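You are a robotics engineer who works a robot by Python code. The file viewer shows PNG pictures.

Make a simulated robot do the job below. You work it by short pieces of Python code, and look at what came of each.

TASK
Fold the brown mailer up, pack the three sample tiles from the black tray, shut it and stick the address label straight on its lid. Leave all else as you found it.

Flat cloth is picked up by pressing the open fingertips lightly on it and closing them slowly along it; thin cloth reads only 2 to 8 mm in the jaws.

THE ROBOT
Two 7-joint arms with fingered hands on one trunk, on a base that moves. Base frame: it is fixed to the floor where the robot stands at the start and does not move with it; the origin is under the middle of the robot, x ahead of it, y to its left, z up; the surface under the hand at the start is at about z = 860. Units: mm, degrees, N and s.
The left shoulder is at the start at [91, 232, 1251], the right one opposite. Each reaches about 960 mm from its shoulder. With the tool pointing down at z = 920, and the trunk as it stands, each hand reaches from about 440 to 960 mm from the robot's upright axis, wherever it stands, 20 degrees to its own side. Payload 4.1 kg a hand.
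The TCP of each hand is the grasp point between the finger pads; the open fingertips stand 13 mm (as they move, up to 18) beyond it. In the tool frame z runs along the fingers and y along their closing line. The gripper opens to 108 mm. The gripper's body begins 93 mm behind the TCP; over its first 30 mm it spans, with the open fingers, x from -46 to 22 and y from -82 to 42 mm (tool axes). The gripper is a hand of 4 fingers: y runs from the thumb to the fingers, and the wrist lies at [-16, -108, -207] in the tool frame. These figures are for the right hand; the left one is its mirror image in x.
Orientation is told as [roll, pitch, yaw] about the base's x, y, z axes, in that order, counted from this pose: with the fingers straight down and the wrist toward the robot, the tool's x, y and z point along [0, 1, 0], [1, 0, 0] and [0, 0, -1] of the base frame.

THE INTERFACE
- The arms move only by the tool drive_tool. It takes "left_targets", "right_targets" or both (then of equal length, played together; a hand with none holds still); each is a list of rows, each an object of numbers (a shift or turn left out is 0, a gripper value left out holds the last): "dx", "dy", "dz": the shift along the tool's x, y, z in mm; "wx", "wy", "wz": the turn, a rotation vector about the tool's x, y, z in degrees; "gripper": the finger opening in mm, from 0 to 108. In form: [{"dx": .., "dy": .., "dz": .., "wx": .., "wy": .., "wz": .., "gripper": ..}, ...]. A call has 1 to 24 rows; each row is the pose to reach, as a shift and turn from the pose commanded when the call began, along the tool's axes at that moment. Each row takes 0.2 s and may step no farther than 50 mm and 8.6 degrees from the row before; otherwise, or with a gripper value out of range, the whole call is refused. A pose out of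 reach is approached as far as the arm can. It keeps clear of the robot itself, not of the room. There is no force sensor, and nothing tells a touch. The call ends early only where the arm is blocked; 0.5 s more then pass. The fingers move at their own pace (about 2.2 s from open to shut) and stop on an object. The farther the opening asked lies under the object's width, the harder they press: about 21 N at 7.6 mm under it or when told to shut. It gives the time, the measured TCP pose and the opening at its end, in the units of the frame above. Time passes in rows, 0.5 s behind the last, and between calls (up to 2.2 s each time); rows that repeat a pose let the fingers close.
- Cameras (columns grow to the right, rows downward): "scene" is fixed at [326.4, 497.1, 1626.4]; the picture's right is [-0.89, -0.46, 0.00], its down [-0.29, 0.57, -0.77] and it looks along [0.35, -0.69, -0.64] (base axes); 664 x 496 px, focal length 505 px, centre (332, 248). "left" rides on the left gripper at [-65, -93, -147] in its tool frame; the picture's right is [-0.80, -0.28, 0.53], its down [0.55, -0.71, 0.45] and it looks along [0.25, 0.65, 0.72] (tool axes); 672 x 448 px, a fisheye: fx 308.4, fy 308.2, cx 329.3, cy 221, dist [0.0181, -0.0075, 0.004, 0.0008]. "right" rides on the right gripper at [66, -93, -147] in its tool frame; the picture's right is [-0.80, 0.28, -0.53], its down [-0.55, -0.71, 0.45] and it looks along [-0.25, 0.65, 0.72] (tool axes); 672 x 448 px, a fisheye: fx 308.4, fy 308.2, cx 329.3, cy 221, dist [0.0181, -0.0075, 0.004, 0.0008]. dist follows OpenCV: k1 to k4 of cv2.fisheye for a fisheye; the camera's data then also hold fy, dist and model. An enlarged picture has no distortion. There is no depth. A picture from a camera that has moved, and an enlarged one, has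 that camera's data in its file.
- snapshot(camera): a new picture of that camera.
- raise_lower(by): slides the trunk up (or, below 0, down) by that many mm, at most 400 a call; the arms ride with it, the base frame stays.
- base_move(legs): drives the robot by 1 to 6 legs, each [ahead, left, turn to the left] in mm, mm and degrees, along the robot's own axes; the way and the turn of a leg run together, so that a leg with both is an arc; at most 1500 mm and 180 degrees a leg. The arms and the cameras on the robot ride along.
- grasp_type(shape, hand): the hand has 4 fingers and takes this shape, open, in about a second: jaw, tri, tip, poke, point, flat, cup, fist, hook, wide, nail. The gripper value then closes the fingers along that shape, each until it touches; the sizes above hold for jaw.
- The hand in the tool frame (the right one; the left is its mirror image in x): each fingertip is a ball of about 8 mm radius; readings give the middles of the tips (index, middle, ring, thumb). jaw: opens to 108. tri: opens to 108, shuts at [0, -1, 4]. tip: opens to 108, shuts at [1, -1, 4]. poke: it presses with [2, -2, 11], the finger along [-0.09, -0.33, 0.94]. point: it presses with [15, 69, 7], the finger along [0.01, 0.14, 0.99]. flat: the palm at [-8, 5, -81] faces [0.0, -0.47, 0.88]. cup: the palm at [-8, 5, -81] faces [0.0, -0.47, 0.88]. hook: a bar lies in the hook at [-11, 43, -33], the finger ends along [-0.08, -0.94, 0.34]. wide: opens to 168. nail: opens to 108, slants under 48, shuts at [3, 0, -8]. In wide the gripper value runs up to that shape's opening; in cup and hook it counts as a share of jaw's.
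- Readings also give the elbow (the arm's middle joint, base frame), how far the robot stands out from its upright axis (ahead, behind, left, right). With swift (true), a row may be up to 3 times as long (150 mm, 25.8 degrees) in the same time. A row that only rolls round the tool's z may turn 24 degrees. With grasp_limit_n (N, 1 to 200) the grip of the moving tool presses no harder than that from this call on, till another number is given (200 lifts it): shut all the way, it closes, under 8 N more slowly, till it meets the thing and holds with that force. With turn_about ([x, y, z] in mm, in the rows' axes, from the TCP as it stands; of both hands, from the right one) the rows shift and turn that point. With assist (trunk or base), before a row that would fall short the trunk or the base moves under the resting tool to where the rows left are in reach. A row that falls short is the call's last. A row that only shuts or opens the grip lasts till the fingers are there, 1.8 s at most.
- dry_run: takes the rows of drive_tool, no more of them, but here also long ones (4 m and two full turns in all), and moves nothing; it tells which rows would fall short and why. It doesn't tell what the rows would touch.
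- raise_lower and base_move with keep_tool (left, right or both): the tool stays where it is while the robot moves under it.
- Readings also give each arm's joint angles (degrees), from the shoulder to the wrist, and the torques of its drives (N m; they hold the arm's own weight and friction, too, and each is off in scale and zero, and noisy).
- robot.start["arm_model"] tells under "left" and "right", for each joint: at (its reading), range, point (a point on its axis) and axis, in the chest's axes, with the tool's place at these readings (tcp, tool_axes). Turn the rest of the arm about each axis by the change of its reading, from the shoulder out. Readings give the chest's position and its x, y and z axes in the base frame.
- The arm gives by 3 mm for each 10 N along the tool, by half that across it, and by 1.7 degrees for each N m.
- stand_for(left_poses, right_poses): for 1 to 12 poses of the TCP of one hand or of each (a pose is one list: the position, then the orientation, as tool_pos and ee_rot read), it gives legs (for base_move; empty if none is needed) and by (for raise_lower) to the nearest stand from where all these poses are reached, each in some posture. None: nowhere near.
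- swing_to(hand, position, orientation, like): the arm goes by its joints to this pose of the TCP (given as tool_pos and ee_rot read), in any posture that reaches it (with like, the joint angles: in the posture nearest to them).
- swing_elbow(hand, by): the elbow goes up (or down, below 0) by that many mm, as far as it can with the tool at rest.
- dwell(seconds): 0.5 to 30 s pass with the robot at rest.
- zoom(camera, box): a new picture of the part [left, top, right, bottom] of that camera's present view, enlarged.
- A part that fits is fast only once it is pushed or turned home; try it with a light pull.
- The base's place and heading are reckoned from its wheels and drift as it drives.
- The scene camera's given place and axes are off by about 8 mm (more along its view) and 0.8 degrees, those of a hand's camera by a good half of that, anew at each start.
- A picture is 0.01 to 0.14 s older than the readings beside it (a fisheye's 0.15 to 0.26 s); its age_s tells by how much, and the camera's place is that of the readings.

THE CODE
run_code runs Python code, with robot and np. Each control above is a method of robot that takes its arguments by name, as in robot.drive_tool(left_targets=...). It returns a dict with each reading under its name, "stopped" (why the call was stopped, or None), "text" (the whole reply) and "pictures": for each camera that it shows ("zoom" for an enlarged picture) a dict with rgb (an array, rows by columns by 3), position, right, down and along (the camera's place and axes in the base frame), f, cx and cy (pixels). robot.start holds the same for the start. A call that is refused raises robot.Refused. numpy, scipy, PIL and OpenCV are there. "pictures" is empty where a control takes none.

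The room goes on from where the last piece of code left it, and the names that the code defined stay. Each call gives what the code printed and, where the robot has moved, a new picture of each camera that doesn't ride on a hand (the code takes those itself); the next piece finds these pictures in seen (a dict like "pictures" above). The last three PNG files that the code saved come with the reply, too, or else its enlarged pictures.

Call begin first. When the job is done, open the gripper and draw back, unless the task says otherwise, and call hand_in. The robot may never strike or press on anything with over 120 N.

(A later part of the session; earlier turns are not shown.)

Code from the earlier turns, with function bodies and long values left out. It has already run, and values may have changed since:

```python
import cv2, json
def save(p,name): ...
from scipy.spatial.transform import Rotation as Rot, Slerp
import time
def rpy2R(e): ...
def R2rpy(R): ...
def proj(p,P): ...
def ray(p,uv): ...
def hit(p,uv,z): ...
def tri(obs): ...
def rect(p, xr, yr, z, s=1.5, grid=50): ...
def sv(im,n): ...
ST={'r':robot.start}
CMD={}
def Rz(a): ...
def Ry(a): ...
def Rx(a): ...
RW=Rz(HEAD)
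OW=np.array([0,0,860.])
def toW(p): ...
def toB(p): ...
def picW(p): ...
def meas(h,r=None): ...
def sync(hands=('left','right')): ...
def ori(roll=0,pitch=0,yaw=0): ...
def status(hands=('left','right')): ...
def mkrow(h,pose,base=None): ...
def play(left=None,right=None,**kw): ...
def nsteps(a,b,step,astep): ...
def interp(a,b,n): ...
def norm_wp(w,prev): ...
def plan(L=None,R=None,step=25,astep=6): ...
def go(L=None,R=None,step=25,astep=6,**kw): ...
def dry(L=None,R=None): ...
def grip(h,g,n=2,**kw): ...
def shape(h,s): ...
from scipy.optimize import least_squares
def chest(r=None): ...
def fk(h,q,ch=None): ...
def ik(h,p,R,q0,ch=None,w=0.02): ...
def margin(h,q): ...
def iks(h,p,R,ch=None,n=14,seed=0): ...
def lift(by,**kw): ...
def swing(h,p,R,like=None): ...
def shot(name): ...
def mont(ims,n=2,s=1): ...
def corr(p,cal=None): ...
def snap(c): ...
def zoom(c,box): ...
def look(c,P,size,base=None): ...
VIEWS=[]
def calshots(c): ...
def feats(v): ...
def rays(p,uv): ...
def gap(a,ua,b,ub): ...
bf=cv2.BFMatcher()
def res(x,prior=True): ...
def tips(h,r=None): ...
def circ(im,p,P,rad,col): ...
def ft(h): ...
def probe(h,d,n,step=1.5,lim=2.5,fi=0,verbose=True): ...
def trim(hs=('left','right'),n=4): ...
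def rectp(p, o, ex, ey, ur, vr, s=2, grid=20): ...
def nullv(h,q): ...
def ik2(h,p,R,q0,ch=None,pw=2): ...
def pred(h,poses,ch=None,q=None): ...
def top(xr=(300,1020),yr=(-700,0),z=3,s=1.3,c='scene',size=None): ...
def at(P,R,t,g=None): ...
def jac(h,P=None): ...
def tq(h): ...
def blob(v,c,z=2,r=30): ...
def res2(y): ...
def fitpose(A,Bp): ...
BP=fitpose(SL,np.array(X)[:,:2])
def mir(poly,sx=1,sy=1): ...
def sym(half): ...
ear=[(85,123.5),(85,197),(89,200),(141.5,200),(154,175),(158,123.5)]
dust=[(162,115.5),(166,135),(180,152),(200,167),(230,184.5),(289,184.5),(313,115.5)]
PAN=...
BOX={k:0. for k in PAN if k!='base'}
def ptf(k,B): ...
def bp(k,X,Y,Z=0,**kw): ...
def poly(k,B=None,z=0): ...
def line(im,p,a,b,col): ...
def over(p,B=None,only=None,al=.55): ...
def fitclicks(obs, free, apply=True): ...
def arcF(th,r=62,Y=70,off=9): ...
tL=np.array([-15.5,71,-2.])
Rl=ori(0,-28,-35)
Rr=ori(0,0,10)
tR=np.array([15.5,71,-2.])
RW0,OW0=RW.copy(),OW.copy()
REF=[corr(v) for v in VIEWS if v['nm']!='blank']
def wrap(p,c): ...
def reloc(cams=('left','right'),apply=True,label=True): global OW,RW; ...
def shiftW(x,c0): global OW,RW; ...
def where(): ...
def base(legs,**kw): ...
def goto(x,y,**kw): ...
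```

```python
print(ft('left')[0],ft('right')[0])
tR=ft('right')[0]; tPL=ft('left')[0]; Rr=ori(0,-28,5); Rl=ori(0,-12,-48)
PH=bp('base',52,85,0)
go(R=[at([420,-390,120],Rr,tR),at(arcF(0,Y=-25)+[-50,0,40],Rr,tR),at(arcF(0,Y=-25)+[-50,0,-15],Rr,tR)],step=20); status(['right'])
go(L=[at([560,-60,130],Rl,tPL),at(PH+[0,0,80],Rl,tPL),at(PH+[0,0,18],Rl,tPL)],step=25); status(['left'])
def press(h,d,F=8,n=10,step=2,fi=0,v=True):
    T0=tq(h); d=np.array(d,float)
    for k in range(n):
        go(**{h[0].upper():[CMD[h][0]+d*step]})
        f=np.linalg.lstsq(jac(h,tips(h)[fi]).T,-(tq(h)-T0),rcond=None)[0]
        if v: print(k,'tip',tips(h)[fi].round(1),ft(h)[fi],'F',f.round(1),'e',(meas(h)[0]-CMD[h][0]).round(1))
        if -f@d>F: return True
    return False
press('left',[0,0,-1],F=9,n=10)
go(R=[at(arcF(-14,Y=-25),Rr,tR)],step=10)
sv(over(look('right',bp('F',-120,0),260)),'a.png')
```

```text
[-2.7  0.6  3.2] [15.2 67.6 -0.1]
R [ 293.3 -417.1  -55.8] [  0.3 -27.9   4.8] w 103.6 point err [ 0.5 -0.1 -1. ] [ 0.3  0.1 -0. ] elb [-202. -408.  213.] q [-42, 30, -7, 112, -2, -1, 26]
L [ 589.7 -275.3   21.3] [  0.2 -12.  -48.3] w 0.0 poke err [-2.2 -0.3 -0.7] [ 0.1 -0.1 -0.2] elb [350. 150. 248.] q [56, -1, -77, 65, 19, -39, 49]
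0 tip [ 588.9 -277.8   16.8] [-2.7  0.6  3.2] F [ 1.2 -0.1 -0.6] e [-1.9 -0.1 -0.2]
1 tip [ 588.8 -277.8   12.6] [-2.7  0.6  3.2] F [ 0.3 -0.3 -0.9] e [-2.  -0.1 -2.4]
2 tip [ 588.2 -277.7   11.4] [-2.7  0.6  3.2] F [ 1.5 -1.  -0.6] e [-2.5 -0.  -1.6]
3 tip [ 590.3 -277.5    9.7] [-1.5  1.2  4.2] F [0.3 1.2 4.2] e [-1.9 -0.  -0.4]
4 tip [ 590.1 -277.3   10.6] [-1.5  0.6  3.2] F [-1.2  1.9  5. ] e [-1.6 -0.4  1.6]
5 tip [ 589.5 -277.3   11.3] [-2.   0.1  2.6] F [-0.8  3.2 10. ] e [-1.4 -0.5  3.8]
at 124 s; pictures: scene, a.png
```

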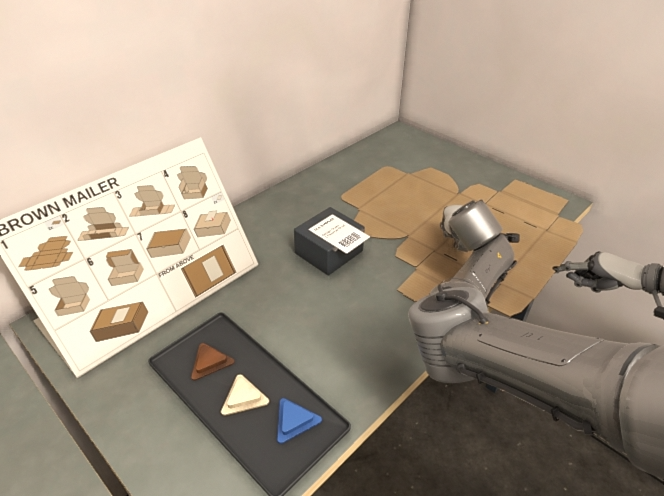

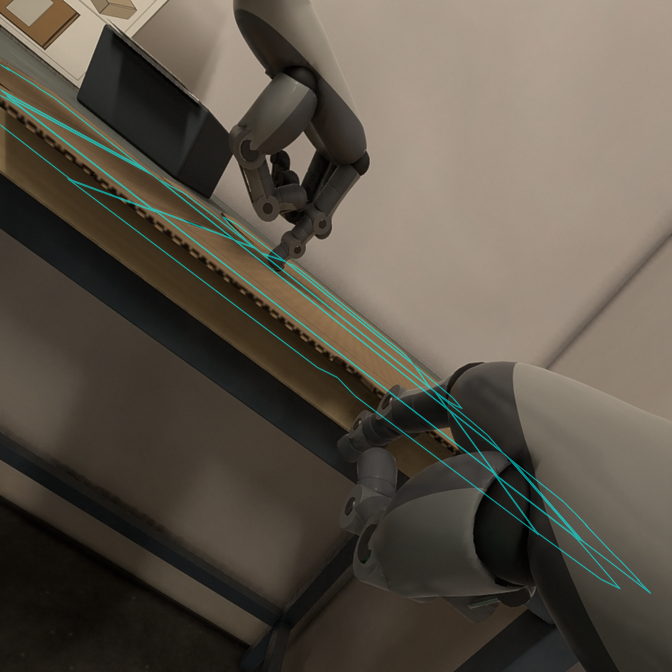

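```python
ok=go(R=[at(arcF(t,Y=-25),Rr,tR) for t in range(-6,46,6)],step=10); status(); print(ft('right')[0])
a=over(look('scene',bp('F',-100,-60),420),dict(BOX,F=42))
ok=go(R=[at(arcF(t,Y=-25),Rr,tR) for t in range(48,91,6)],step=10); status(); print(ft('right')[0],tq('right'))
b=over(look('scene',bp('F',-100,-60),420),dict(BOX,F=90))
sv(mont([a,b]),'a.png'); sv(over(snap('left'),dict(BOX,F=90)),'b.png')
```

```text
L [ 591.2 -277.8   17.6] [ -0.1 -12.5 -48.3] w 0.0 poke err [-0.8 -2.8  7.6] [-0.4 -0.3 -0.3] elb [358. 149. 255.] q [58, -1, -81, 63, 19, -36, 53]
R [ 351.2 -417.2    4.8] [  0.1 -27.9   4.9] w 103.6 point err [-1.5 -0.6  0.8] [ 0.1  0.1 -0. ] elb [-169. -443.  208.] q [-37, 35, -6, 120, 0, -13, 30]
[14.6 66.5  0.4]
L [ 592.5 -277.    17.9] [ -0.1 -12.5 -48.3] w 0.0 poke err [ 0.6 -2.   7.9] [-0.4 -0.3 -0.3] elb [354. 148. 259.] q [58, -1, -81, 63, 19, -36, 53]
R [ 392.1 -416.1   29.9] [  0.2 -27.9   4.5] w 103.6 point err [-3.5 -1.5 -1.3] [ 0.2  0.1 -0.4] elb [-133. -465.  204.] q [-32, 38, -7, 122, 2, -20, 32]
[14.1 64.8  1.3] [ 3.03 10.26  5.21 10.24 -1.35  2.27  0.16]
at 129 s; pictures: scene, a.png, b.png
```

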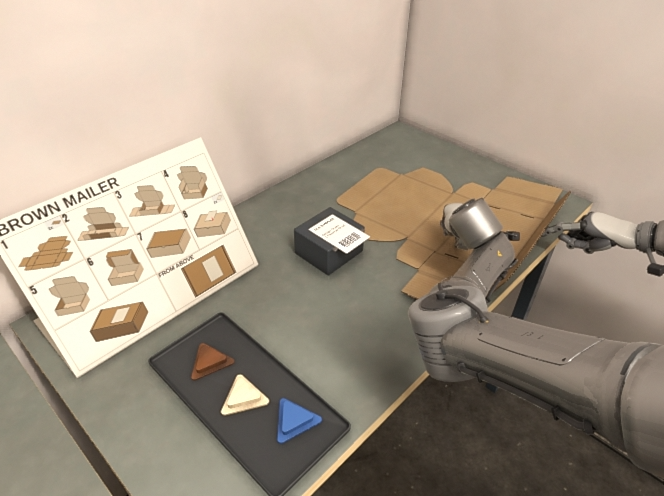

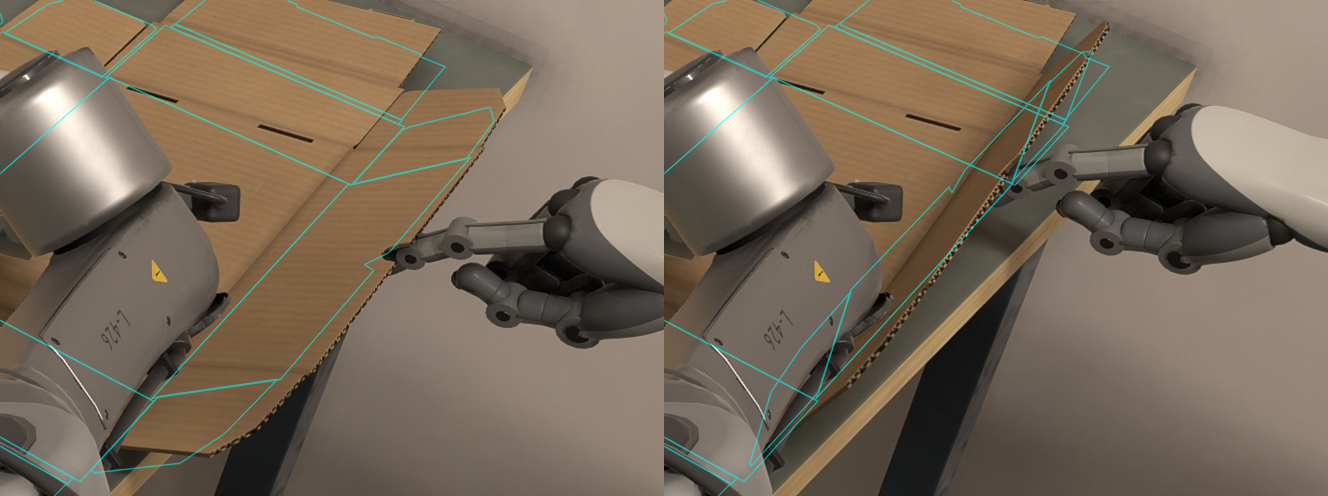

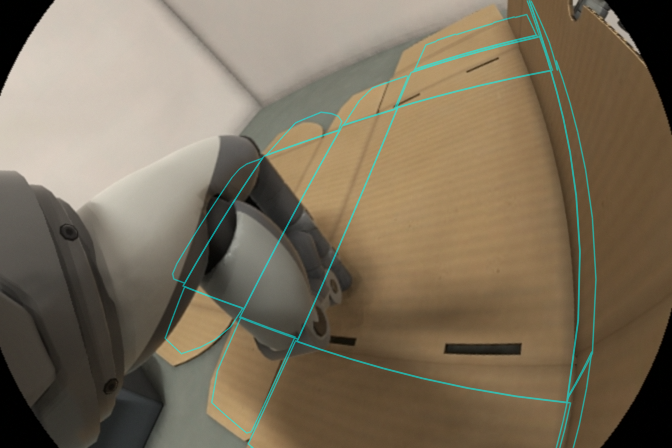

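```python
p=CMD['right'][0]
go(R=[p+[-25,0,-5],p+[-70,0,0]],step=6); status()
go(L=[CMD['left'][0]+[0,0,25]],step=6)
go(L=[at([560,-120,170],Rl,tPL),at([600,100,200],ori(0,-10,-40),tPL)])
zs=look('scene',[620,-365,0],700); save(zs,'a.png')
sv(top(s=1.1),'b.png')
```

```text
L [ 590.7 -275.5   12.5] [ -0.1 -12.2 -48.4] w 0.0 poke err [-1.2 -0.6  2.5] [-0.2 -0.1 -0.4] elb [353. 147. 257.] q [58, -1, -81, 62, 19, -36, 53]
R [ 325.2 -414.5   31.8] [  0.1 -27.9   4.7] w 103.6 point err [-0.5  0.   0.6] [ 0.1  0.1 -0.2] elb [-203. -445.  236.] q [-42, 36, -5, 126, 0, -14, 30]
at 138 s; pictures: scene, a.png, b.png
```

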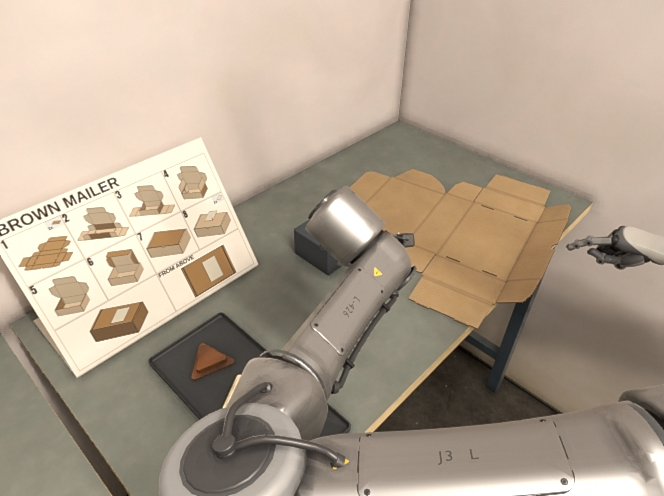

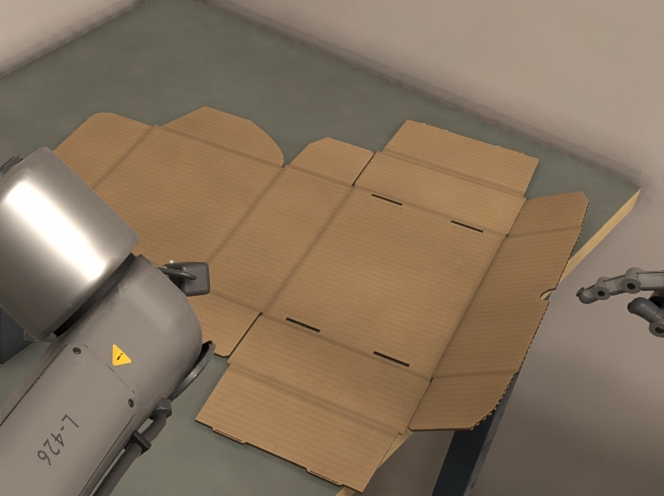

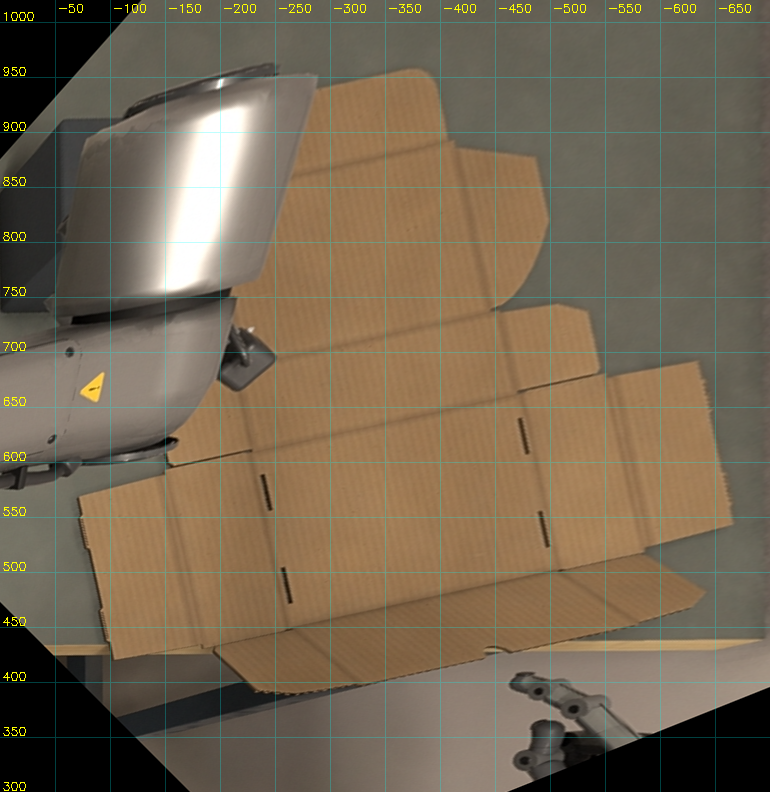

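```python
fitclicks([(zs,(303,325),'base',43.4,119.8),(zs,(391,359),'base',-43.4,119.8),(zs,(387,199),'base',43.4,-119.8),(zs,(467,226),'base',-43.4,-119.8),(zs,(583,192),'eFR',-141.5,-200),(zs,(472,429),'eFL',-141.5,200)],['x','y','yaw','F'])
zl=look('left',[780,-120,20],300); sv(over(zl),'a.png')
zl=look('left',bp('F',-100,100),330); sv(over(zl),'b.png')
```

```text
{'x': 556.2, 'y': -370.3, 'yaw': 12.3, 'F': 30.3} res px [-0.  -0.4  0.5 -0.2  0.   0.5  0.1  0.3 -0.6  0.6 -0.1 -0.4]
at 138 s; pictures: a.png, b.png
```

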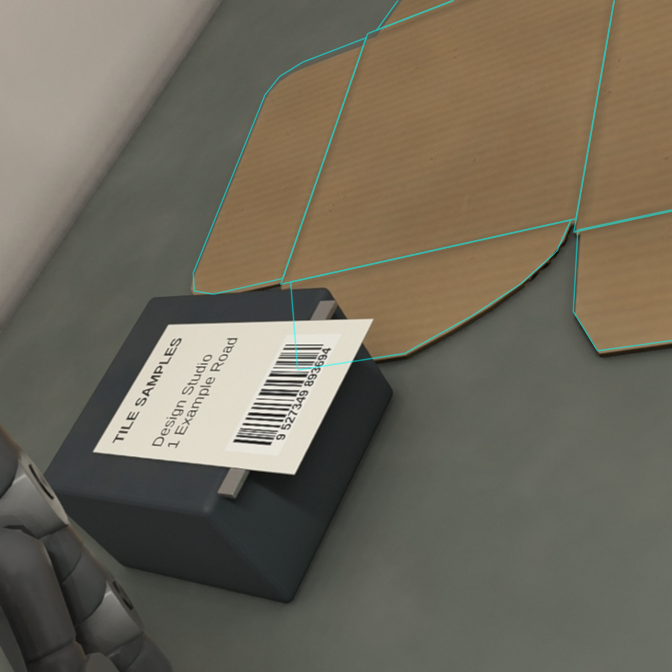

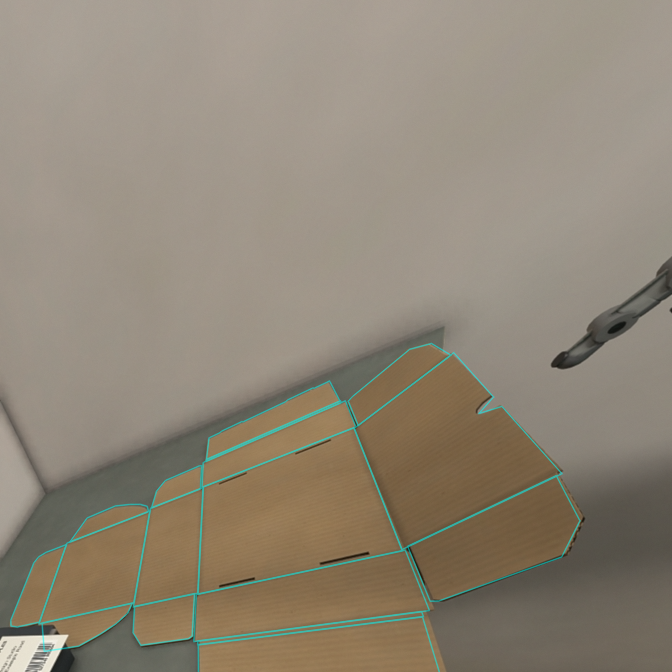

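```python
from scipy.ndimage import map_coordinates
from scipy.optimize import minimize
SAMP={}
for k in PAN:
    P=np.array(PAN[k][3],float); L=[]
    for i in range(len(P)):
        a,b=P[i-1],P[i]; n=int(np.linalg.norm(b-a)/6)
        for s_ in (np.arange(n)+.5)/max(n,1): L.append(np.r_[a+(b-a)*s_,(b-a)/np.linalg.norm(b-a)])
    SAMP[k]=np.array(L)
def inpoly(P,pts):
    x,y=pts[:,0],pts[:,1]; c=np.zeros(len(pts),bool)
    for i in range(len(P)):
        (x1,y1),(x2,y2)=P[i-1],P[i]
        if y1!=y2: c^=((y1>y)!=(y2>y))&(x<(x2-x1)*(y-y1)/(y2-y1)+x1)
    return c
def alltf(B):
    T={'base':ptf('base',B)}
    for k,(par,h,d,_) in PAN.items():
        if par is None: continue
        R,t=T[par]; h=np.r_[h,0.]; a=np.radians(B[k]); ax=np.array([d[1],-d[0],0.]); K=np.array([[0,0,ax[1]],[0,0,-ax[0]],[-ax[1],ax[0],0]]); Ri=np.eye(3)+np.sin(a)*K+(1-np.cos(a))*K@K
        T[k]=(R@Ri,t+R@(h-Ri@h))
    return T
def samples(T,ks):
    X=np.vstack([T[k][1]+SAMP[k][:,:2]@T[k][0][:,:2].T for k in ks]); D=np.vstack([SAMP[k][:,2:]@T[k][0][:,:2].T for k in ks]); return X,D
def visible(T,X,c):
    v=np.ones(len(X),bool); d=c-X; d=d/np.linalg.norm(d,axis=1)[:,None]
    for k,(R,t) in T.items():
        xl=(X-t)@R; dl=d@R; s_=-xl[:,2]/np.where(abs(dl[:,2])<1e-6,1e-6,dl[:,2]); m=s_>5
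        if m.any(): v[m]&=~inpoly(PAN[k][3],xl[m,:2]+dl[m,:2]*s_[m,None])
    return v
def grads(p,sg):
    G=p.setdefault('G',{})
    if sg not in G:
        im=np.log(p['rgb'].astype(np.float32)+12); lum=im.mean(2); ch=2.0*(im[...,0]-im[...,2])
        card=cv2.dilate((cv2.GaussianBlur(ch,(0,0),1)>.62).astype(np.uint8),np.ones((7,7),np.uint8)).astype(np.float32)
        o=[]
        for a in(lum,ch):
            a=cv2.GaussianBlur(a,(0,0),sg); o+= [cv2.Sobel(a,-1,1,0)*sg/8*card,cv2.Sobel(a,-1,0,1)*sg/8*card]
        G[sg]=o
    return G[sg]
def desc(ks):
    out=list(ks)
    for k in PAN:
        if PAN[k][0] in out and k not in out: out.append(k)
    return out
def score(pics,B,ks,sg,vis=None):
    T=alltf(B); X,D=samples(T,ks); tot=0
    for i,p in enumerate(pics):
        v=(visible(T,X,p['position']) if vis is None else vis[i])&((X-p['position'])@p['along']>20)
        uv=proj(p,X[v]); t=proj(p,X[v]+D[v])-uv; ln=np.linalg.norm(t,axis=1); t/=ln[:,None]+1e-9; w=np.minimum(1,ln/np.median(ln)) if len(ln) else ln
        g=[map_coordinates(a,uv[:,::-1].T,order=1) for a in grads(p,sg)]
        e=np.hypot(g[0]*t[:,1]-g[1]*t[:,0],g[2]*t[:,1]-g[3]*t[:,0])-np.hypot(g[0]*t[:,0]+g[1]*t[:,1],g[2]*t[:,0]+g[3]*t[:,1])
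        tot+=(w*np.tanh(np.maximum(e,0)/.08)).sum()
    return tot
def scan(pics,k,lo,hi,ks=None,st=1.5,sg=2.):
    vs=np.arange(lo,hi+.01,st); sc=[score(pics,dict(BOX,**{k:v}),ks or desc([k]),sg) for v in vs]; BOX[k]=float(vs[np.argmax(sc)])
def fit(pics,free,sgs=(5,2.5,1.2),ks=None):
    pics=[p for p in pics if p is not None]
    ks=ks or (list(PAN) if any(k in('x','y','yaw','z') for k in free) else desc(free))
    sc=np.array([.4 if k=='yaw' else 1. for k in free])
    for sg in sgs:
        T=alltf(BOX); X,D=samples(T,ks); vis=[visible(T,X,p['position']) for p in pics]; x0=np.array([BOX[k] for k in free]); n=len(free)
        f=lambda x:-score(pics,dict(BOX,**dict(zip(free,x0+x*sc))),ks,sg,vis)+1e-3*(x**2).sum()
        s=minimize(f,np.zeros(n),method='Nelder-Mead',options=dict(initial_simplex=np.vstack([np.zeros(n),np.eye(n)*sg*.8]),xatol=.15,fatol=.05,maxfev=70*n))
        BOX.update(zip(free,map(float,x0+s.x*sc)))
    print('fit',{k:round(BOX[k],1) for k in free},round(-s.fun))
POSE=['x','y','yaw']
keep=dict(BOX); BOX.update(x=560,y=-375,yaw=11,F=45); t=time.time()
fit([zs],POSE,ks=['base','B','lid','tuck','oL','iL','oR','iR','dR','eBR']); scan([zs],'F',0,100); fit([zs,zl],POSE+['F']); print(time.time()-t)
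Rl=ori(0,-12,-58); Rr=ori(0,-28,12)
pred('left',[at(bp('base',22,55),Rl,tPL)]); pred('right',[at(arcF(t,Y=55),Rr,tR) for t in(20,90,130)])
sv(over(zs),'a.png')
```

```text
fit {'x': 559.2, 'y': -372.1, 'yaw': 12.4} 308
fit {'x': 555.2, 'y': -366.9, 'yaw': 12.6, 'F': 31.8} 820
2.1668097972869873
l [ 566. -306.    4.] [  0. -12. -58.] e 0.0 q [52, -9, -70, 57, 27, -35, 25] m 14 elb [319. 113. 233.] wr [ 501. -171.  184.]
r [ 349. -372.  -18.] [  0. -28.  12.] e 0.0 q [-35, 39, -14, 114, -16, -6, 44] m 30 elb [-156. -458.  215.] wr [ 164. -427.  114.]
r [ 400. -360.   31.] [  0. -28.  12.] e 0.0 q [-28, 46, -17, 120, -17, -16, 53] m 24 elb [-104. -502.  225.] wr [ 215. -416.  163.]
r [ 441. -351.   22.] [  0. -28.  12.] e 0.0 q [-21, 46, -21, 116, -15, -19, 53] m 28 elb [ -62. -502.  207.] wr [ 256. -407.  154.]
at 138 s; pictures: a.png
```

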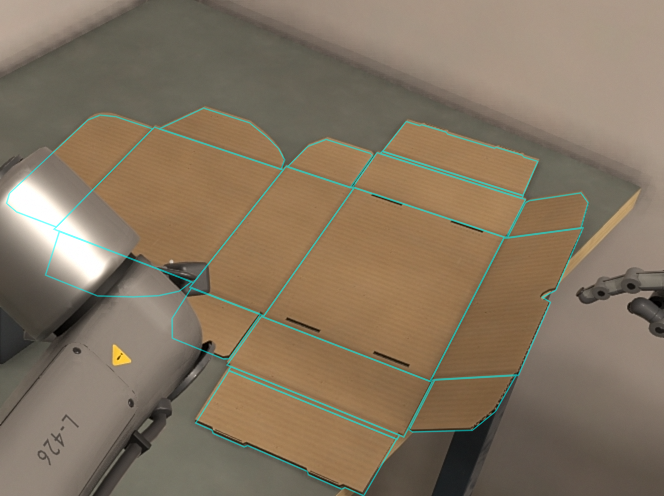

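```python
BOX.update(x=556,y=-369.5,yaw=12.3,F=30.5)
PH=bp('base',15,55,0)
go(L=[at([560,-120,170],Rl,tPL),at(PH+[0,0,90],Rl,tPL),at(PH+[0,0,14],Rl,tPL)],step=25); status(['left'])
press('left',[0,0,-1],F=20,n=10,step=2.5)
go(R=[at(arcF(20,Y=55)+[-40,0,10],Rr,tR),at(arcF(22,Y=55),Rr,tR)],step=15)
T0=tq('right')
def force(h,T0,fi=0): return np.linalg.lstsq(jac(h,tips(h)[fi]).T,-(tq(h)-T0),rcond=None)[0]
go(R=[at(arcF(t,Y=55),Rr,tR) for t in range(28,77,6)],step=10); status(); print(force('right',T0).round(1))
a=snap('left')
go(R=[at(arcF(t,Y=55),Rr,tR) for t in range(80,111,5)],step=10); status(); print(force('right',T0).round(1))
b=snap('left'); zs=look('scene',bp('base',-40,-100),420)
BOX['F']=105; fit([b,zs],POSE+['F']); sv(mont([over(b),over(zs)]),'a.png')
go(R=[at(arcF(t,Y=55),Rr,tR) for t in range(100,54,-9)],step=10); status()
b=snap('left'); zs=look('scene',bp('base',-40,-100),420)
scan([b,zs],'F',50,110); fit([b,zs],POSE+['F']); sv(mont([over(b),over(zs)]),'b.png')
```

```text
L [ 555.8 -309.6   18.6] [  0.2 -11.9 -57.9] w 0.0 poke err [-4.7  0.5  0.6] [ 0.2 -0.1  0.2] elb [366. 134. 279.] q [62, -3, -87, 63, 26, -31, 49]
0 tip [ 557.3 -312.9   11.6] [-2.8 -0.1  2.4] F [-0.6  1.   0.9] e [-1.2 -1.  -1.5]
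1 tip [ 556.9 -312.    12.1] [-2.8 -0.1  2.4] F [0.2 1.6 4.1] e [-1.5 -0.1  1.5]
2 tip [ 556.8 -312.3   12.1] [-2.8 -0.1  2.4] F [-2.5  2.5  7.8] e [-1.6 -0.4  4. ]
3 tip [ 556.8 -311.9   12.1] [-2.4 -0.1  2.5] F [-2.8  4.  15.2] e [-1.9 -0.2  6.6]
4 tip [ 556.4 -312.6   11.1] [-3.1  0.3  3.1] F [-2.4  4.4 18.3] e [-2.1 -0.   8.6]
5 tip [ 557.3 -313.1    9.5] [-3.1  0.3  3.1] F [-3.5  7.  23.6] e [-1.2 -0.6  9.5]
L [ 559.  -310.8   15.3] [  0.1 -12.5 -58.1] w 0.0 poke err [-1.6 -0.7 12.3] [-0.4 -0.3 -0.1] elb [372. 129. 293.] q [66, -2, -94, 61, 26, -26, 57]
R [ 383.9 -363.5   28.6] [ -0.1 -28.   11.7] w 103.6 point err [-2.6  1.9  1.4] [-0.1 -0.  -0.3] elb [-131. -468.  207.] q [-31, 40, -12, 124, 1, -19, 30]
[-12.3  -2.7   0.6]
L [ 560.1 -312.7   12.8] [  0.  -12.6 -57.9] w 0.0 poke err [-0.5 -2.6  9.8] [-0.5 -0.3  0.1] elb [372. 128. 294.] q [66, -3, -94, 61, 26, -26, 57]
R [ 420.4 -358.3   28.8] [ -0.1 -28.2  11.9] w 0.2 point err [-1.7 -0.6 -1.7] [-0.  -0.2 -0.1] elb [ -97. -476.  194.] q [-26, 40, -14, 122, 0, -22, 32]
[-14.4  -1.1   2.1]
fit {'x': 556.4, 'y': -371.3, 'yaw': 12.4, 'F': 111.7} 349
L [ 560.1 -311.3   12.4] [ -0.3 -12.2 -58.1] w 0.0 poke err [-0.5 -1.2  9.4] [-0.3  0.1 -0.1] elb [372. 125. 295.] q [66, -3, -94, 61, 26, -26, 57]
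R [ 367.4 -371.9   14.1] [  0.  -28.   11.7] w 103.6 point err [-0.7 -0.4 -0.7] [-0.   0.  -0.3] elb [-147. -464.  215.] q [-34, 39, -12, 122, -1, -15, 31]
fit {'x': 560.9, 'y': -370.5, 'yaw': 12.4, 'F': 68.4} 387
at 155 s; pictures: scene, a.png, b.png
```

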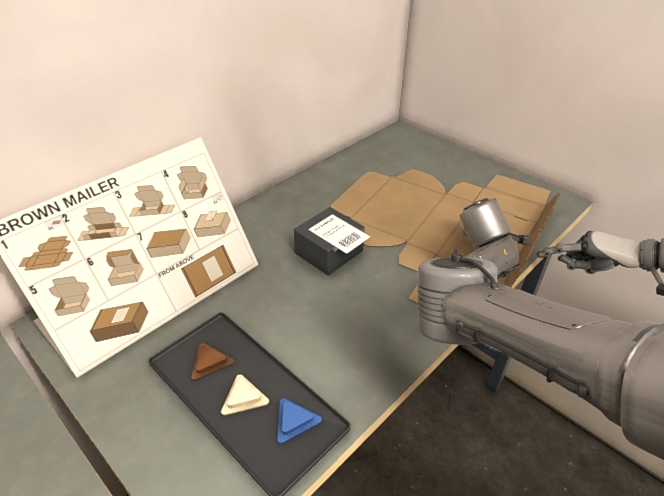

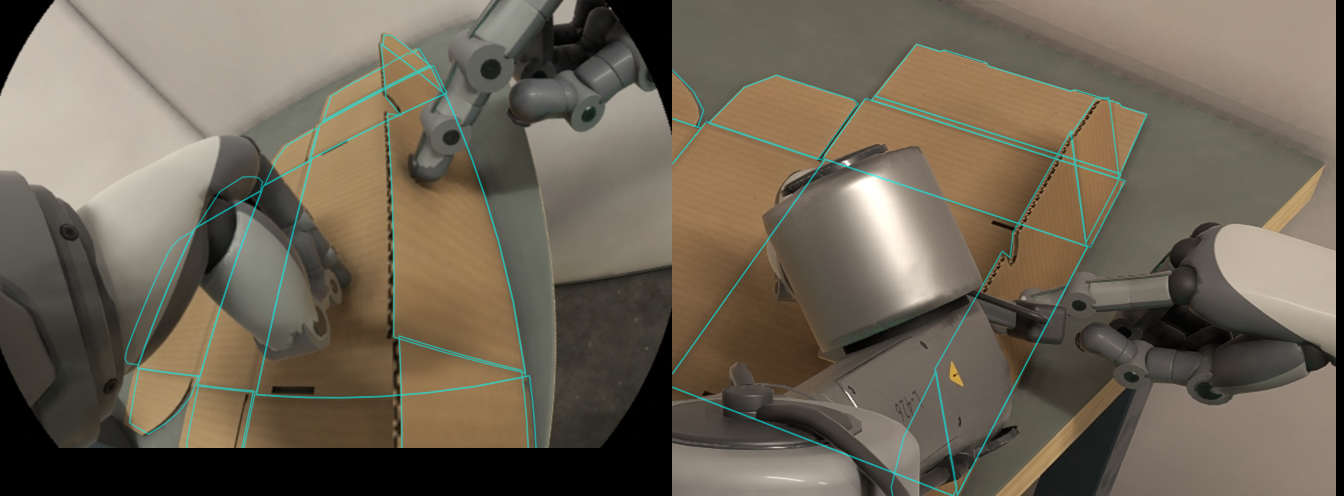

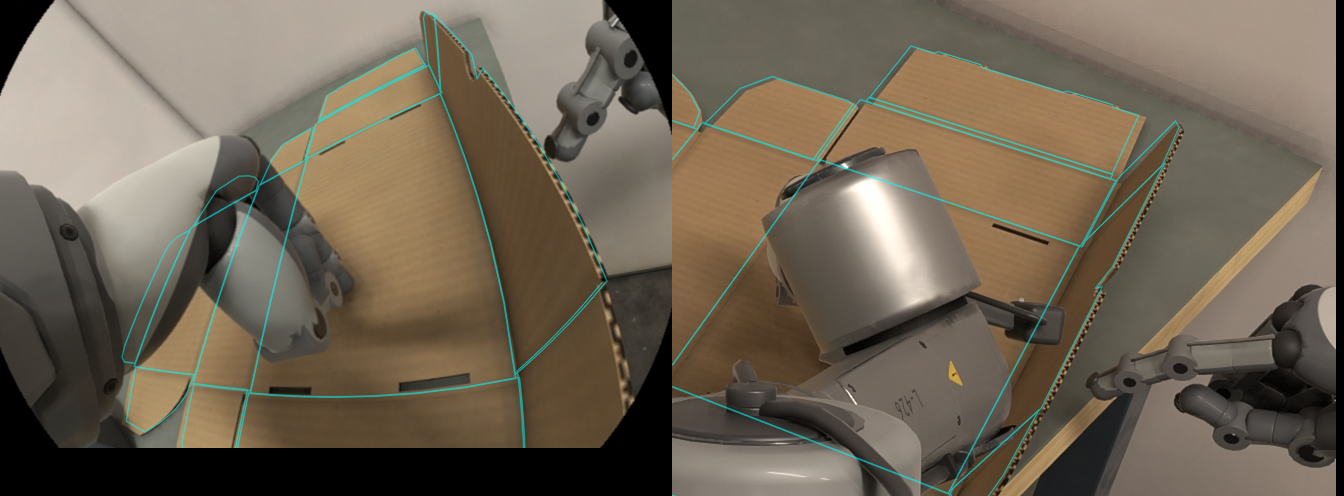

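```python
BOX.update(x=556.5,y=-371,yaw=12.4); fit([b,zs],['F'])
def hold(h,P,R,t,over_=7,up=25):
    k=h[0].upper(); P=np.array([P[0],P[1],11.])
    go(**{k:[at(P+[0,0,up],R,t),at(P+[0,0,3],R,t)]},step=20); go(**{k:[at(P-[0,0,over_],R,t)]},step=4)
go(L=[CMD['left'][0]+[0,0,25]],step=10)
hold('left',bp('base',52,55),Rl,tPL)
def foldF(th,back=70):
    go(R=[at(arcF(t,Y=55),Rr,tR) for t in np.linspace(back,th,int((th-back)/6)+1)],step=10); status()
    b=snap('left'); zs=look('scene',bp('base',-40,-100),420); BOX['F']=th; fit([b,zs],['F']); a=over(b)
    go(R=[at(arcF(t,Y=55),Rr,tR) for t in np.linspace(th,back,int((th-back)/9)+1)],step=10)
    b=snap('left'); zs=look('scene',bp('base',-40,-100),420); scan([b,zs],'F',70,110); fit([b,zs],['F']); sv(mont([a,over(b)]),'a.png'); sv(over(zs),'b.png')
foldF(132)
```

```text
fit {'F': 71.9} 126
L [ 595.3 -303.5   13.1] [  0.  -12.4 -58. ] w 0.0 poke err [-1.8  0.1  6.1] [-0.3 -0.2  0. ] elb [373. 114. 305.] q [68, -4, -95, 54, 35, -21, 51]
R [ 442.2 -355.3   19.4] [  0.  -28.3  11.8] w 0.1 point err [-1.9 -0.8 -1.9] [ 0.1 -0.3 -0.2] elb [ -74. -470.  180.] q [-22, 39, -15, 119, 1, -22, 32]
fit {'F': 130.1} 104
fit {'F': 85.9} 157
at 165 s; pictures: scene, a.png, b.png
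```

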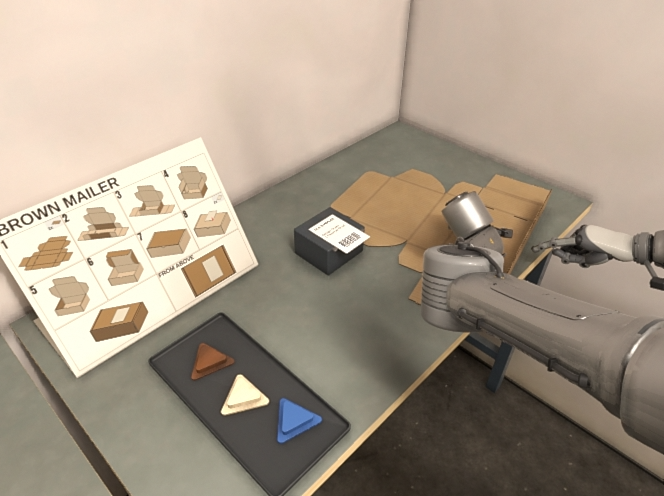

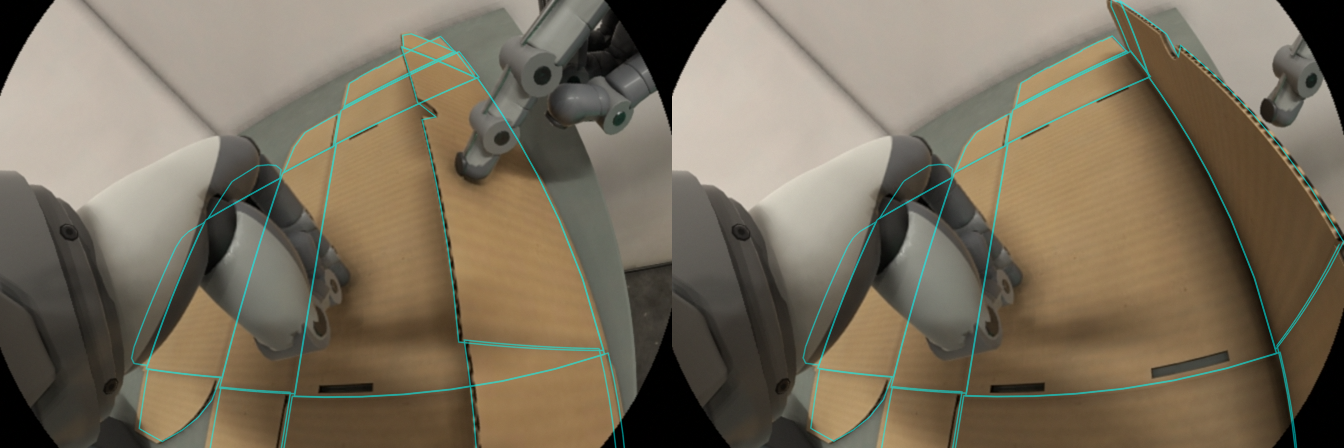

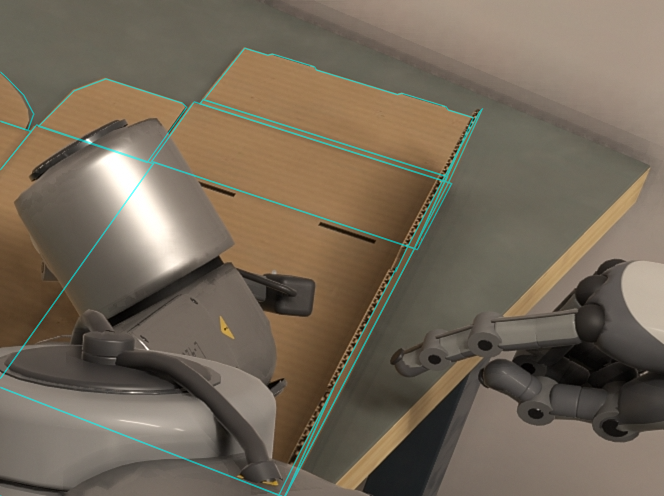

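```python
for k in range(2):
    robot.dwell(seconds=30); b=snap('left'); zs=look('scene',bp('base',-40,-100),420); fit([b,zs],['F'],sgs=(2.5,1.2))
sv(over(b),'a.png')
```

```text
fit {'F': 85.8} 149
fit {'F': 83.2} 170
at 225 s; pictures: scene, a.png
```

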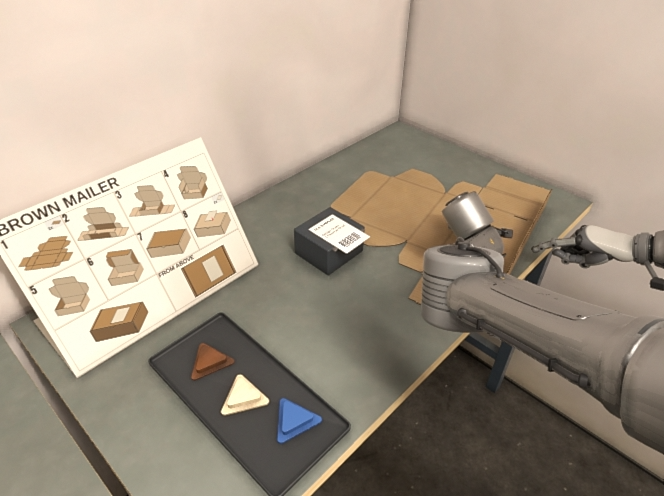

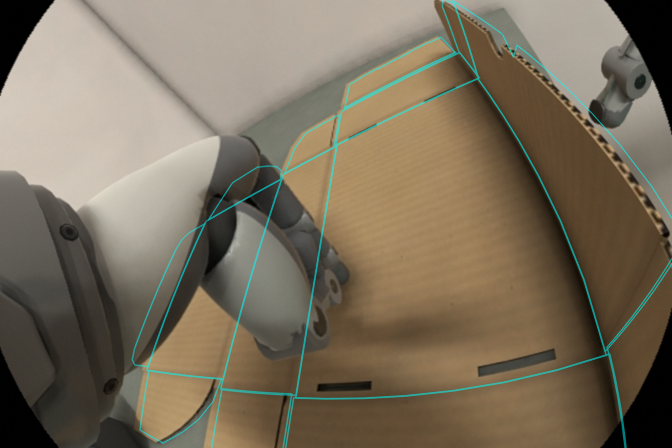

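```python
foldF(136.5)
```

```text
L [ 594.  -303.5   13.3] [ -0.1 -12.3 -58. ] w 0.0 poke err [-3.1  0.1  6.3] [-0.3 -0.1 -0. ] elb [373. 115. 309.] q [68, -4, -95, 54, 35, -21, 51]
R [ 447.3 -352.6   19. ] [  0.  -28.4  11.8] w 0.1 point err [-0.6  1.1  0.6] [ 0.1 -0.4 -0.2] elb [ -70. -470.  179.] q [-21, 39, -16, 118, 1, -22, 31]
fit {'F': 133.5} 113
fit {'F': 102.7} 153
at 231 s; pictures: scene, a.png, b.png
```

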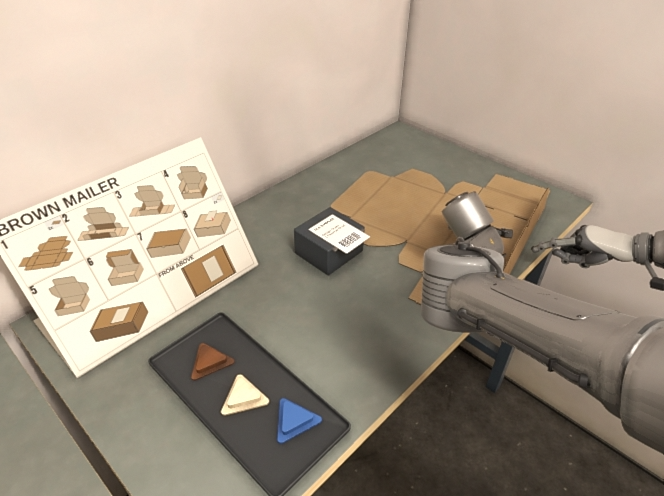

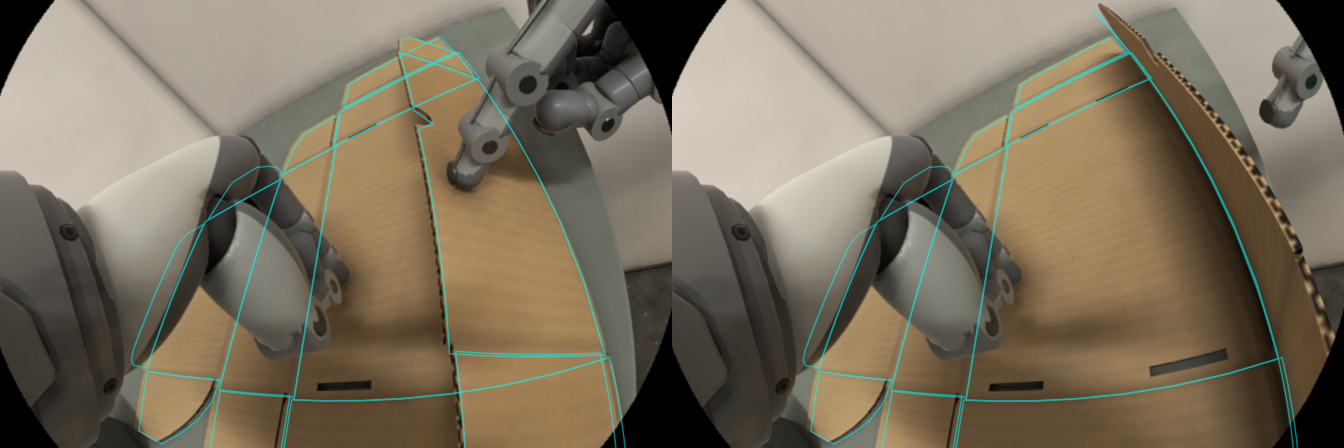

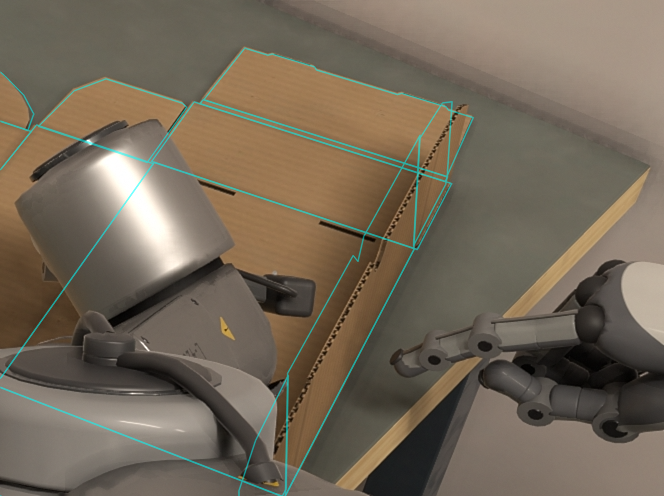

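```python
zs=look('scene',bp('base',-60,-120),260); sv(zs['rgb'],'a.png')
BOX['F']=94; fit([zs],['F'],sgs=(2.5,1.2),ks=['F','eFR'])
go(R=[CMD['right'][0]+[-20,-40,110]]); shape('right','jaw'); grip('right',50)
def Rb(roll=0,pitch=0,yaw=0): return Rz(BOX['yaw'])@ori(roll,pitch,yaw)
Rg=Rb(0,-8,0); PG=bp('F',-81.3-58,-40)
pred('right',[(PG+[0,0,70],Rg),(PG,Rg)])
go(R=[(PG+[0,0,70],Rg)]); status(['right']); print(ft('right'))
sv(over(snap('right')),'b.png')
```

```text
fit {'F': 95.7} 66
r [ 491. -426.  129.] [ 0. -8. 12.] e 0.0 q [0, 83, -29, 124, 31, -35, 51] m 20 elb [  65. -616.  403.] wr [ 362. -471.  319.]
r [ 491. -426.   59.] [ 0. -8. 12.] e 0.0 q [0, 74, -34, 117, 23, -32, 50] m 27 elb [  64. -603.  348.] wr [ 362. -471.  249.]
R [ 491.5 -425.8  128.5] [ 0.1 -7.8 12.1] w 50.4 jaw err [ 0.1  0.5 -0.2] [ 0.1  0.2 -0.3] elb [  57. -611.  374.] q [-4, 78, -22, 125, 35, -40, 44]
[[  8.8  32.    4.8]
 [ -9.8  33.5   3.7]
 [-27.3  32.7   0. ]
 [ -2.4 -33.2   3.4]]
at 237 s; pictures: scene, a.png, b.png
```

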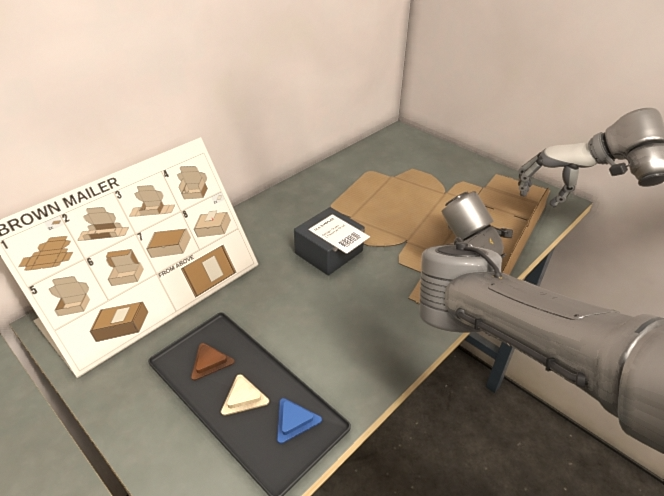

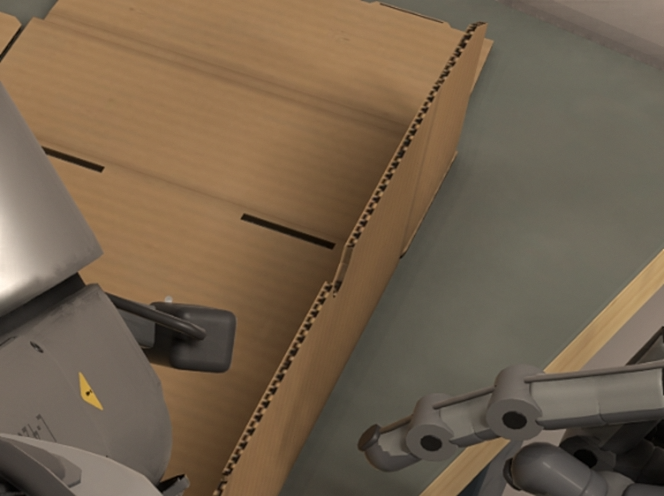

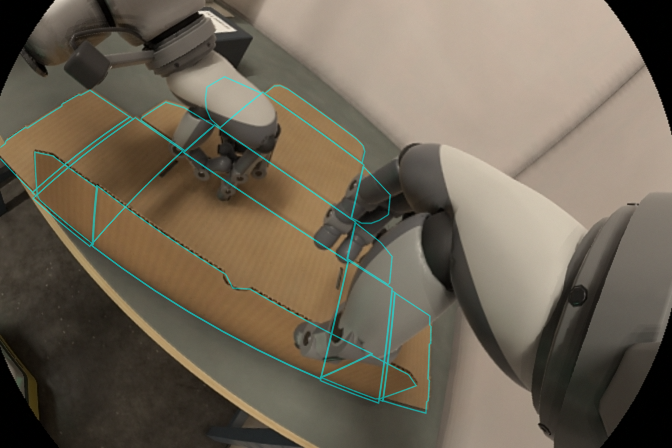

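```python
print(ST['r']['stands out'],where(),tq('right'))
ST['r']=robot.swing_elbow(hand='right',by=-120); status(['right']); print(ST['r']['stands out'],ST['r']['stopped'],tq('right'))
sv(rect(snap('right'),(380,900),(-800,-560),0,s=1.5,grid=20),'a.png')
sv(rect(look('scene',[600,-690,0],500),(380,900),(-800,-560),0,s=1.5,grid=20),'b.png')
zc=zoom('scene',[370,0,450,140]); sv(zc['rgb'],'c.png')
```

```text
[678.0, 289.0, 317.0, 692.0] [-36.99154433   1.585705     0.61887367] [ 7.8  17.56  8.66  3.47 -1.31  0.78  0.1 ]
R [ 492.3 -425.4  128.1] [ 0.1 -8.1 12.2] w 50.4 jaw err [ 0.9  0.9 -0.6] [ 0.1 -0.1 -0.2] elb [  35. -556.  254.] q [-6, 56, -4, 126, 42, -59, 21]
[678.0, 289.0, 317.0, 644.0] None [ 8.09 15.58  7.46  5.16 -1.26  0.86  0.1 ]
at 238 s; pictures: scene, a.png, b.png, c.png
```

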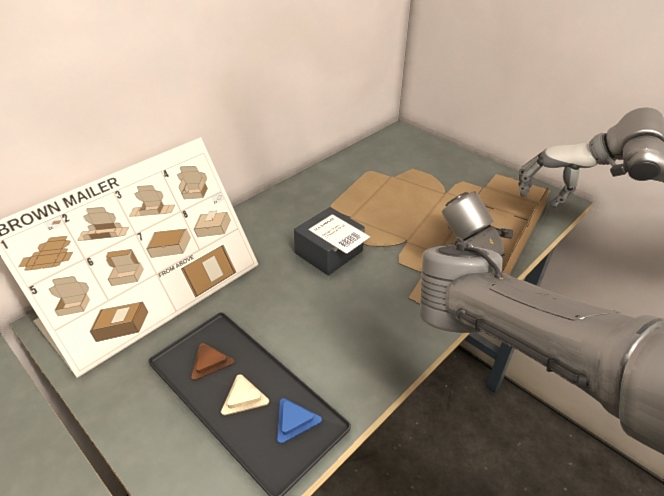

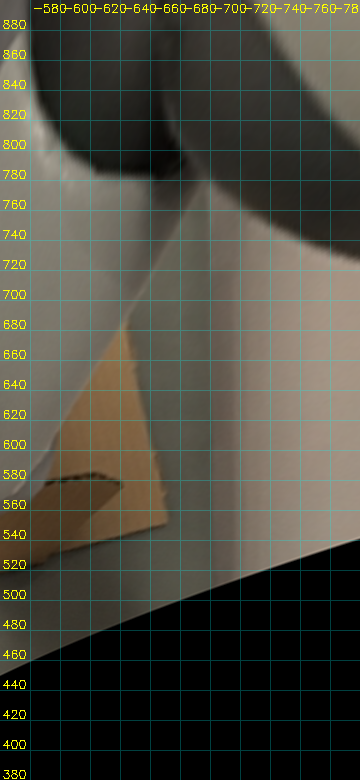

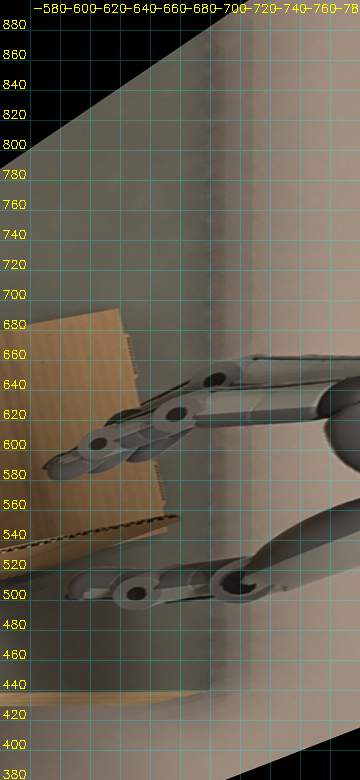

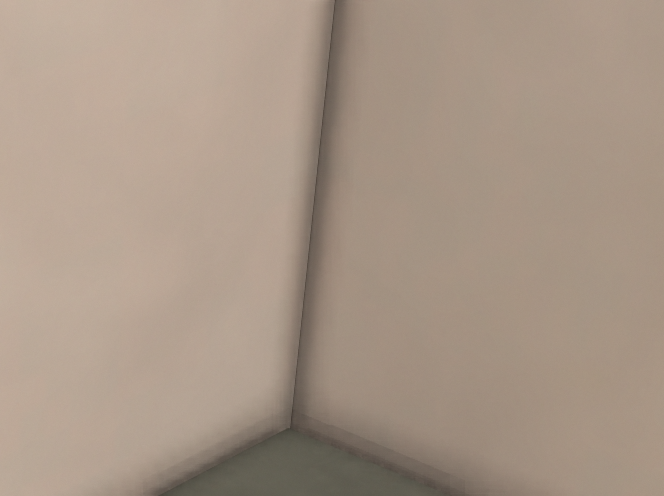

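```python
ELB=-588
def guard(poses):
    q=np.array(ST['r']['right_joint angles']); ch=chest(); worst=0
    idx=sorted(set(list(range(2,len(poses),4))+[len(poses)-1]))
    for i in idx:
        q,e=ik2('right',poses[i][0],poses[i][1],q,ch); pts=fk('right',q,ch)[2]; worst=min(worst,pts[3][1],pts[5][1]+10)
    if worst<ELB: raise RuntimeError('right elbow would reach y=%.0f'%worst)
def go(L=None,R=None,step=25,astep=6,chk=True,**kw):
    P=plan(L,R,step,astep)
    if R and chk and (len(P['right'])>1): guard(P['right'])
    ok=play(**P,**kw)
    if toW(ST['r']['right_elbow'])[1]<-592: print('WARN elbow',toW(ST['r']['right_elbow']).round())
    return ok
go(L=[CMD['left'][0]+[0,0,25]],step=10)
go(L=[CMD['left'][0]+[0,0,90],at([560,-120,170],Rl,tPL),at([580,100,190],ori(0,-10,-30),tPL)])
goto(-60,80); trim()
Rg=Rb(0,-8,0); PG=bp('F',-81.3-58,45)
pred('right',[(PG+[0,0,70],Rg),(PG,Rg),([430,-305,59],ori(0,-8,2))])
go(R=[(PG+[0,0,70],Rg)]); 
b=snap('right'); zs=look('scene',[620,-365,0],700); zl=look('left',[600,-330,0],500)
fit([b,zs,zl],POSE+['F'],sgs=(2.5,1.2)); sv(mont([over(b),over(zs)]),'a.png')
```

```text
None robot [-56.9  74.6   0.4] [663.0, 289.0, 570.0, 643.0]
trim left [ 0.5  0.5 -0.4] [0.01 0.02 0.  ]
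trim right [-1.8 -0.2  1.5] [ 0.02 -0.1  -0.  ]
r [ 473. -343.  129.] [ 0. -8. 12.] e 0.0 q [1, 82, -30, 125, 30, -36, 51] m 19 elb [  48. -538.  399.] wr [ 344. -388.  319.]
r [ 473. -343.   59.] [ 0. -8. 12.] e 0.0 q [1, 74, -35, 117, 23, -33, 50] m 27 elb [  47. -524.  344.] wr [ 344. -388.  249.]
r [ 430 -305   59] [ 0. -8.  2.] e 0.0 q [-7, 65, -30, 127, 9, -50, 61] m 17 elb [  10. -504.  292.] wr [ 295. -326.  249.]
fit {'x': 558.4, 'y': -368.6, 'yaw': 12.6, 'F': 94.4} 1262
at 249 s; pictures: scene, a.png
```

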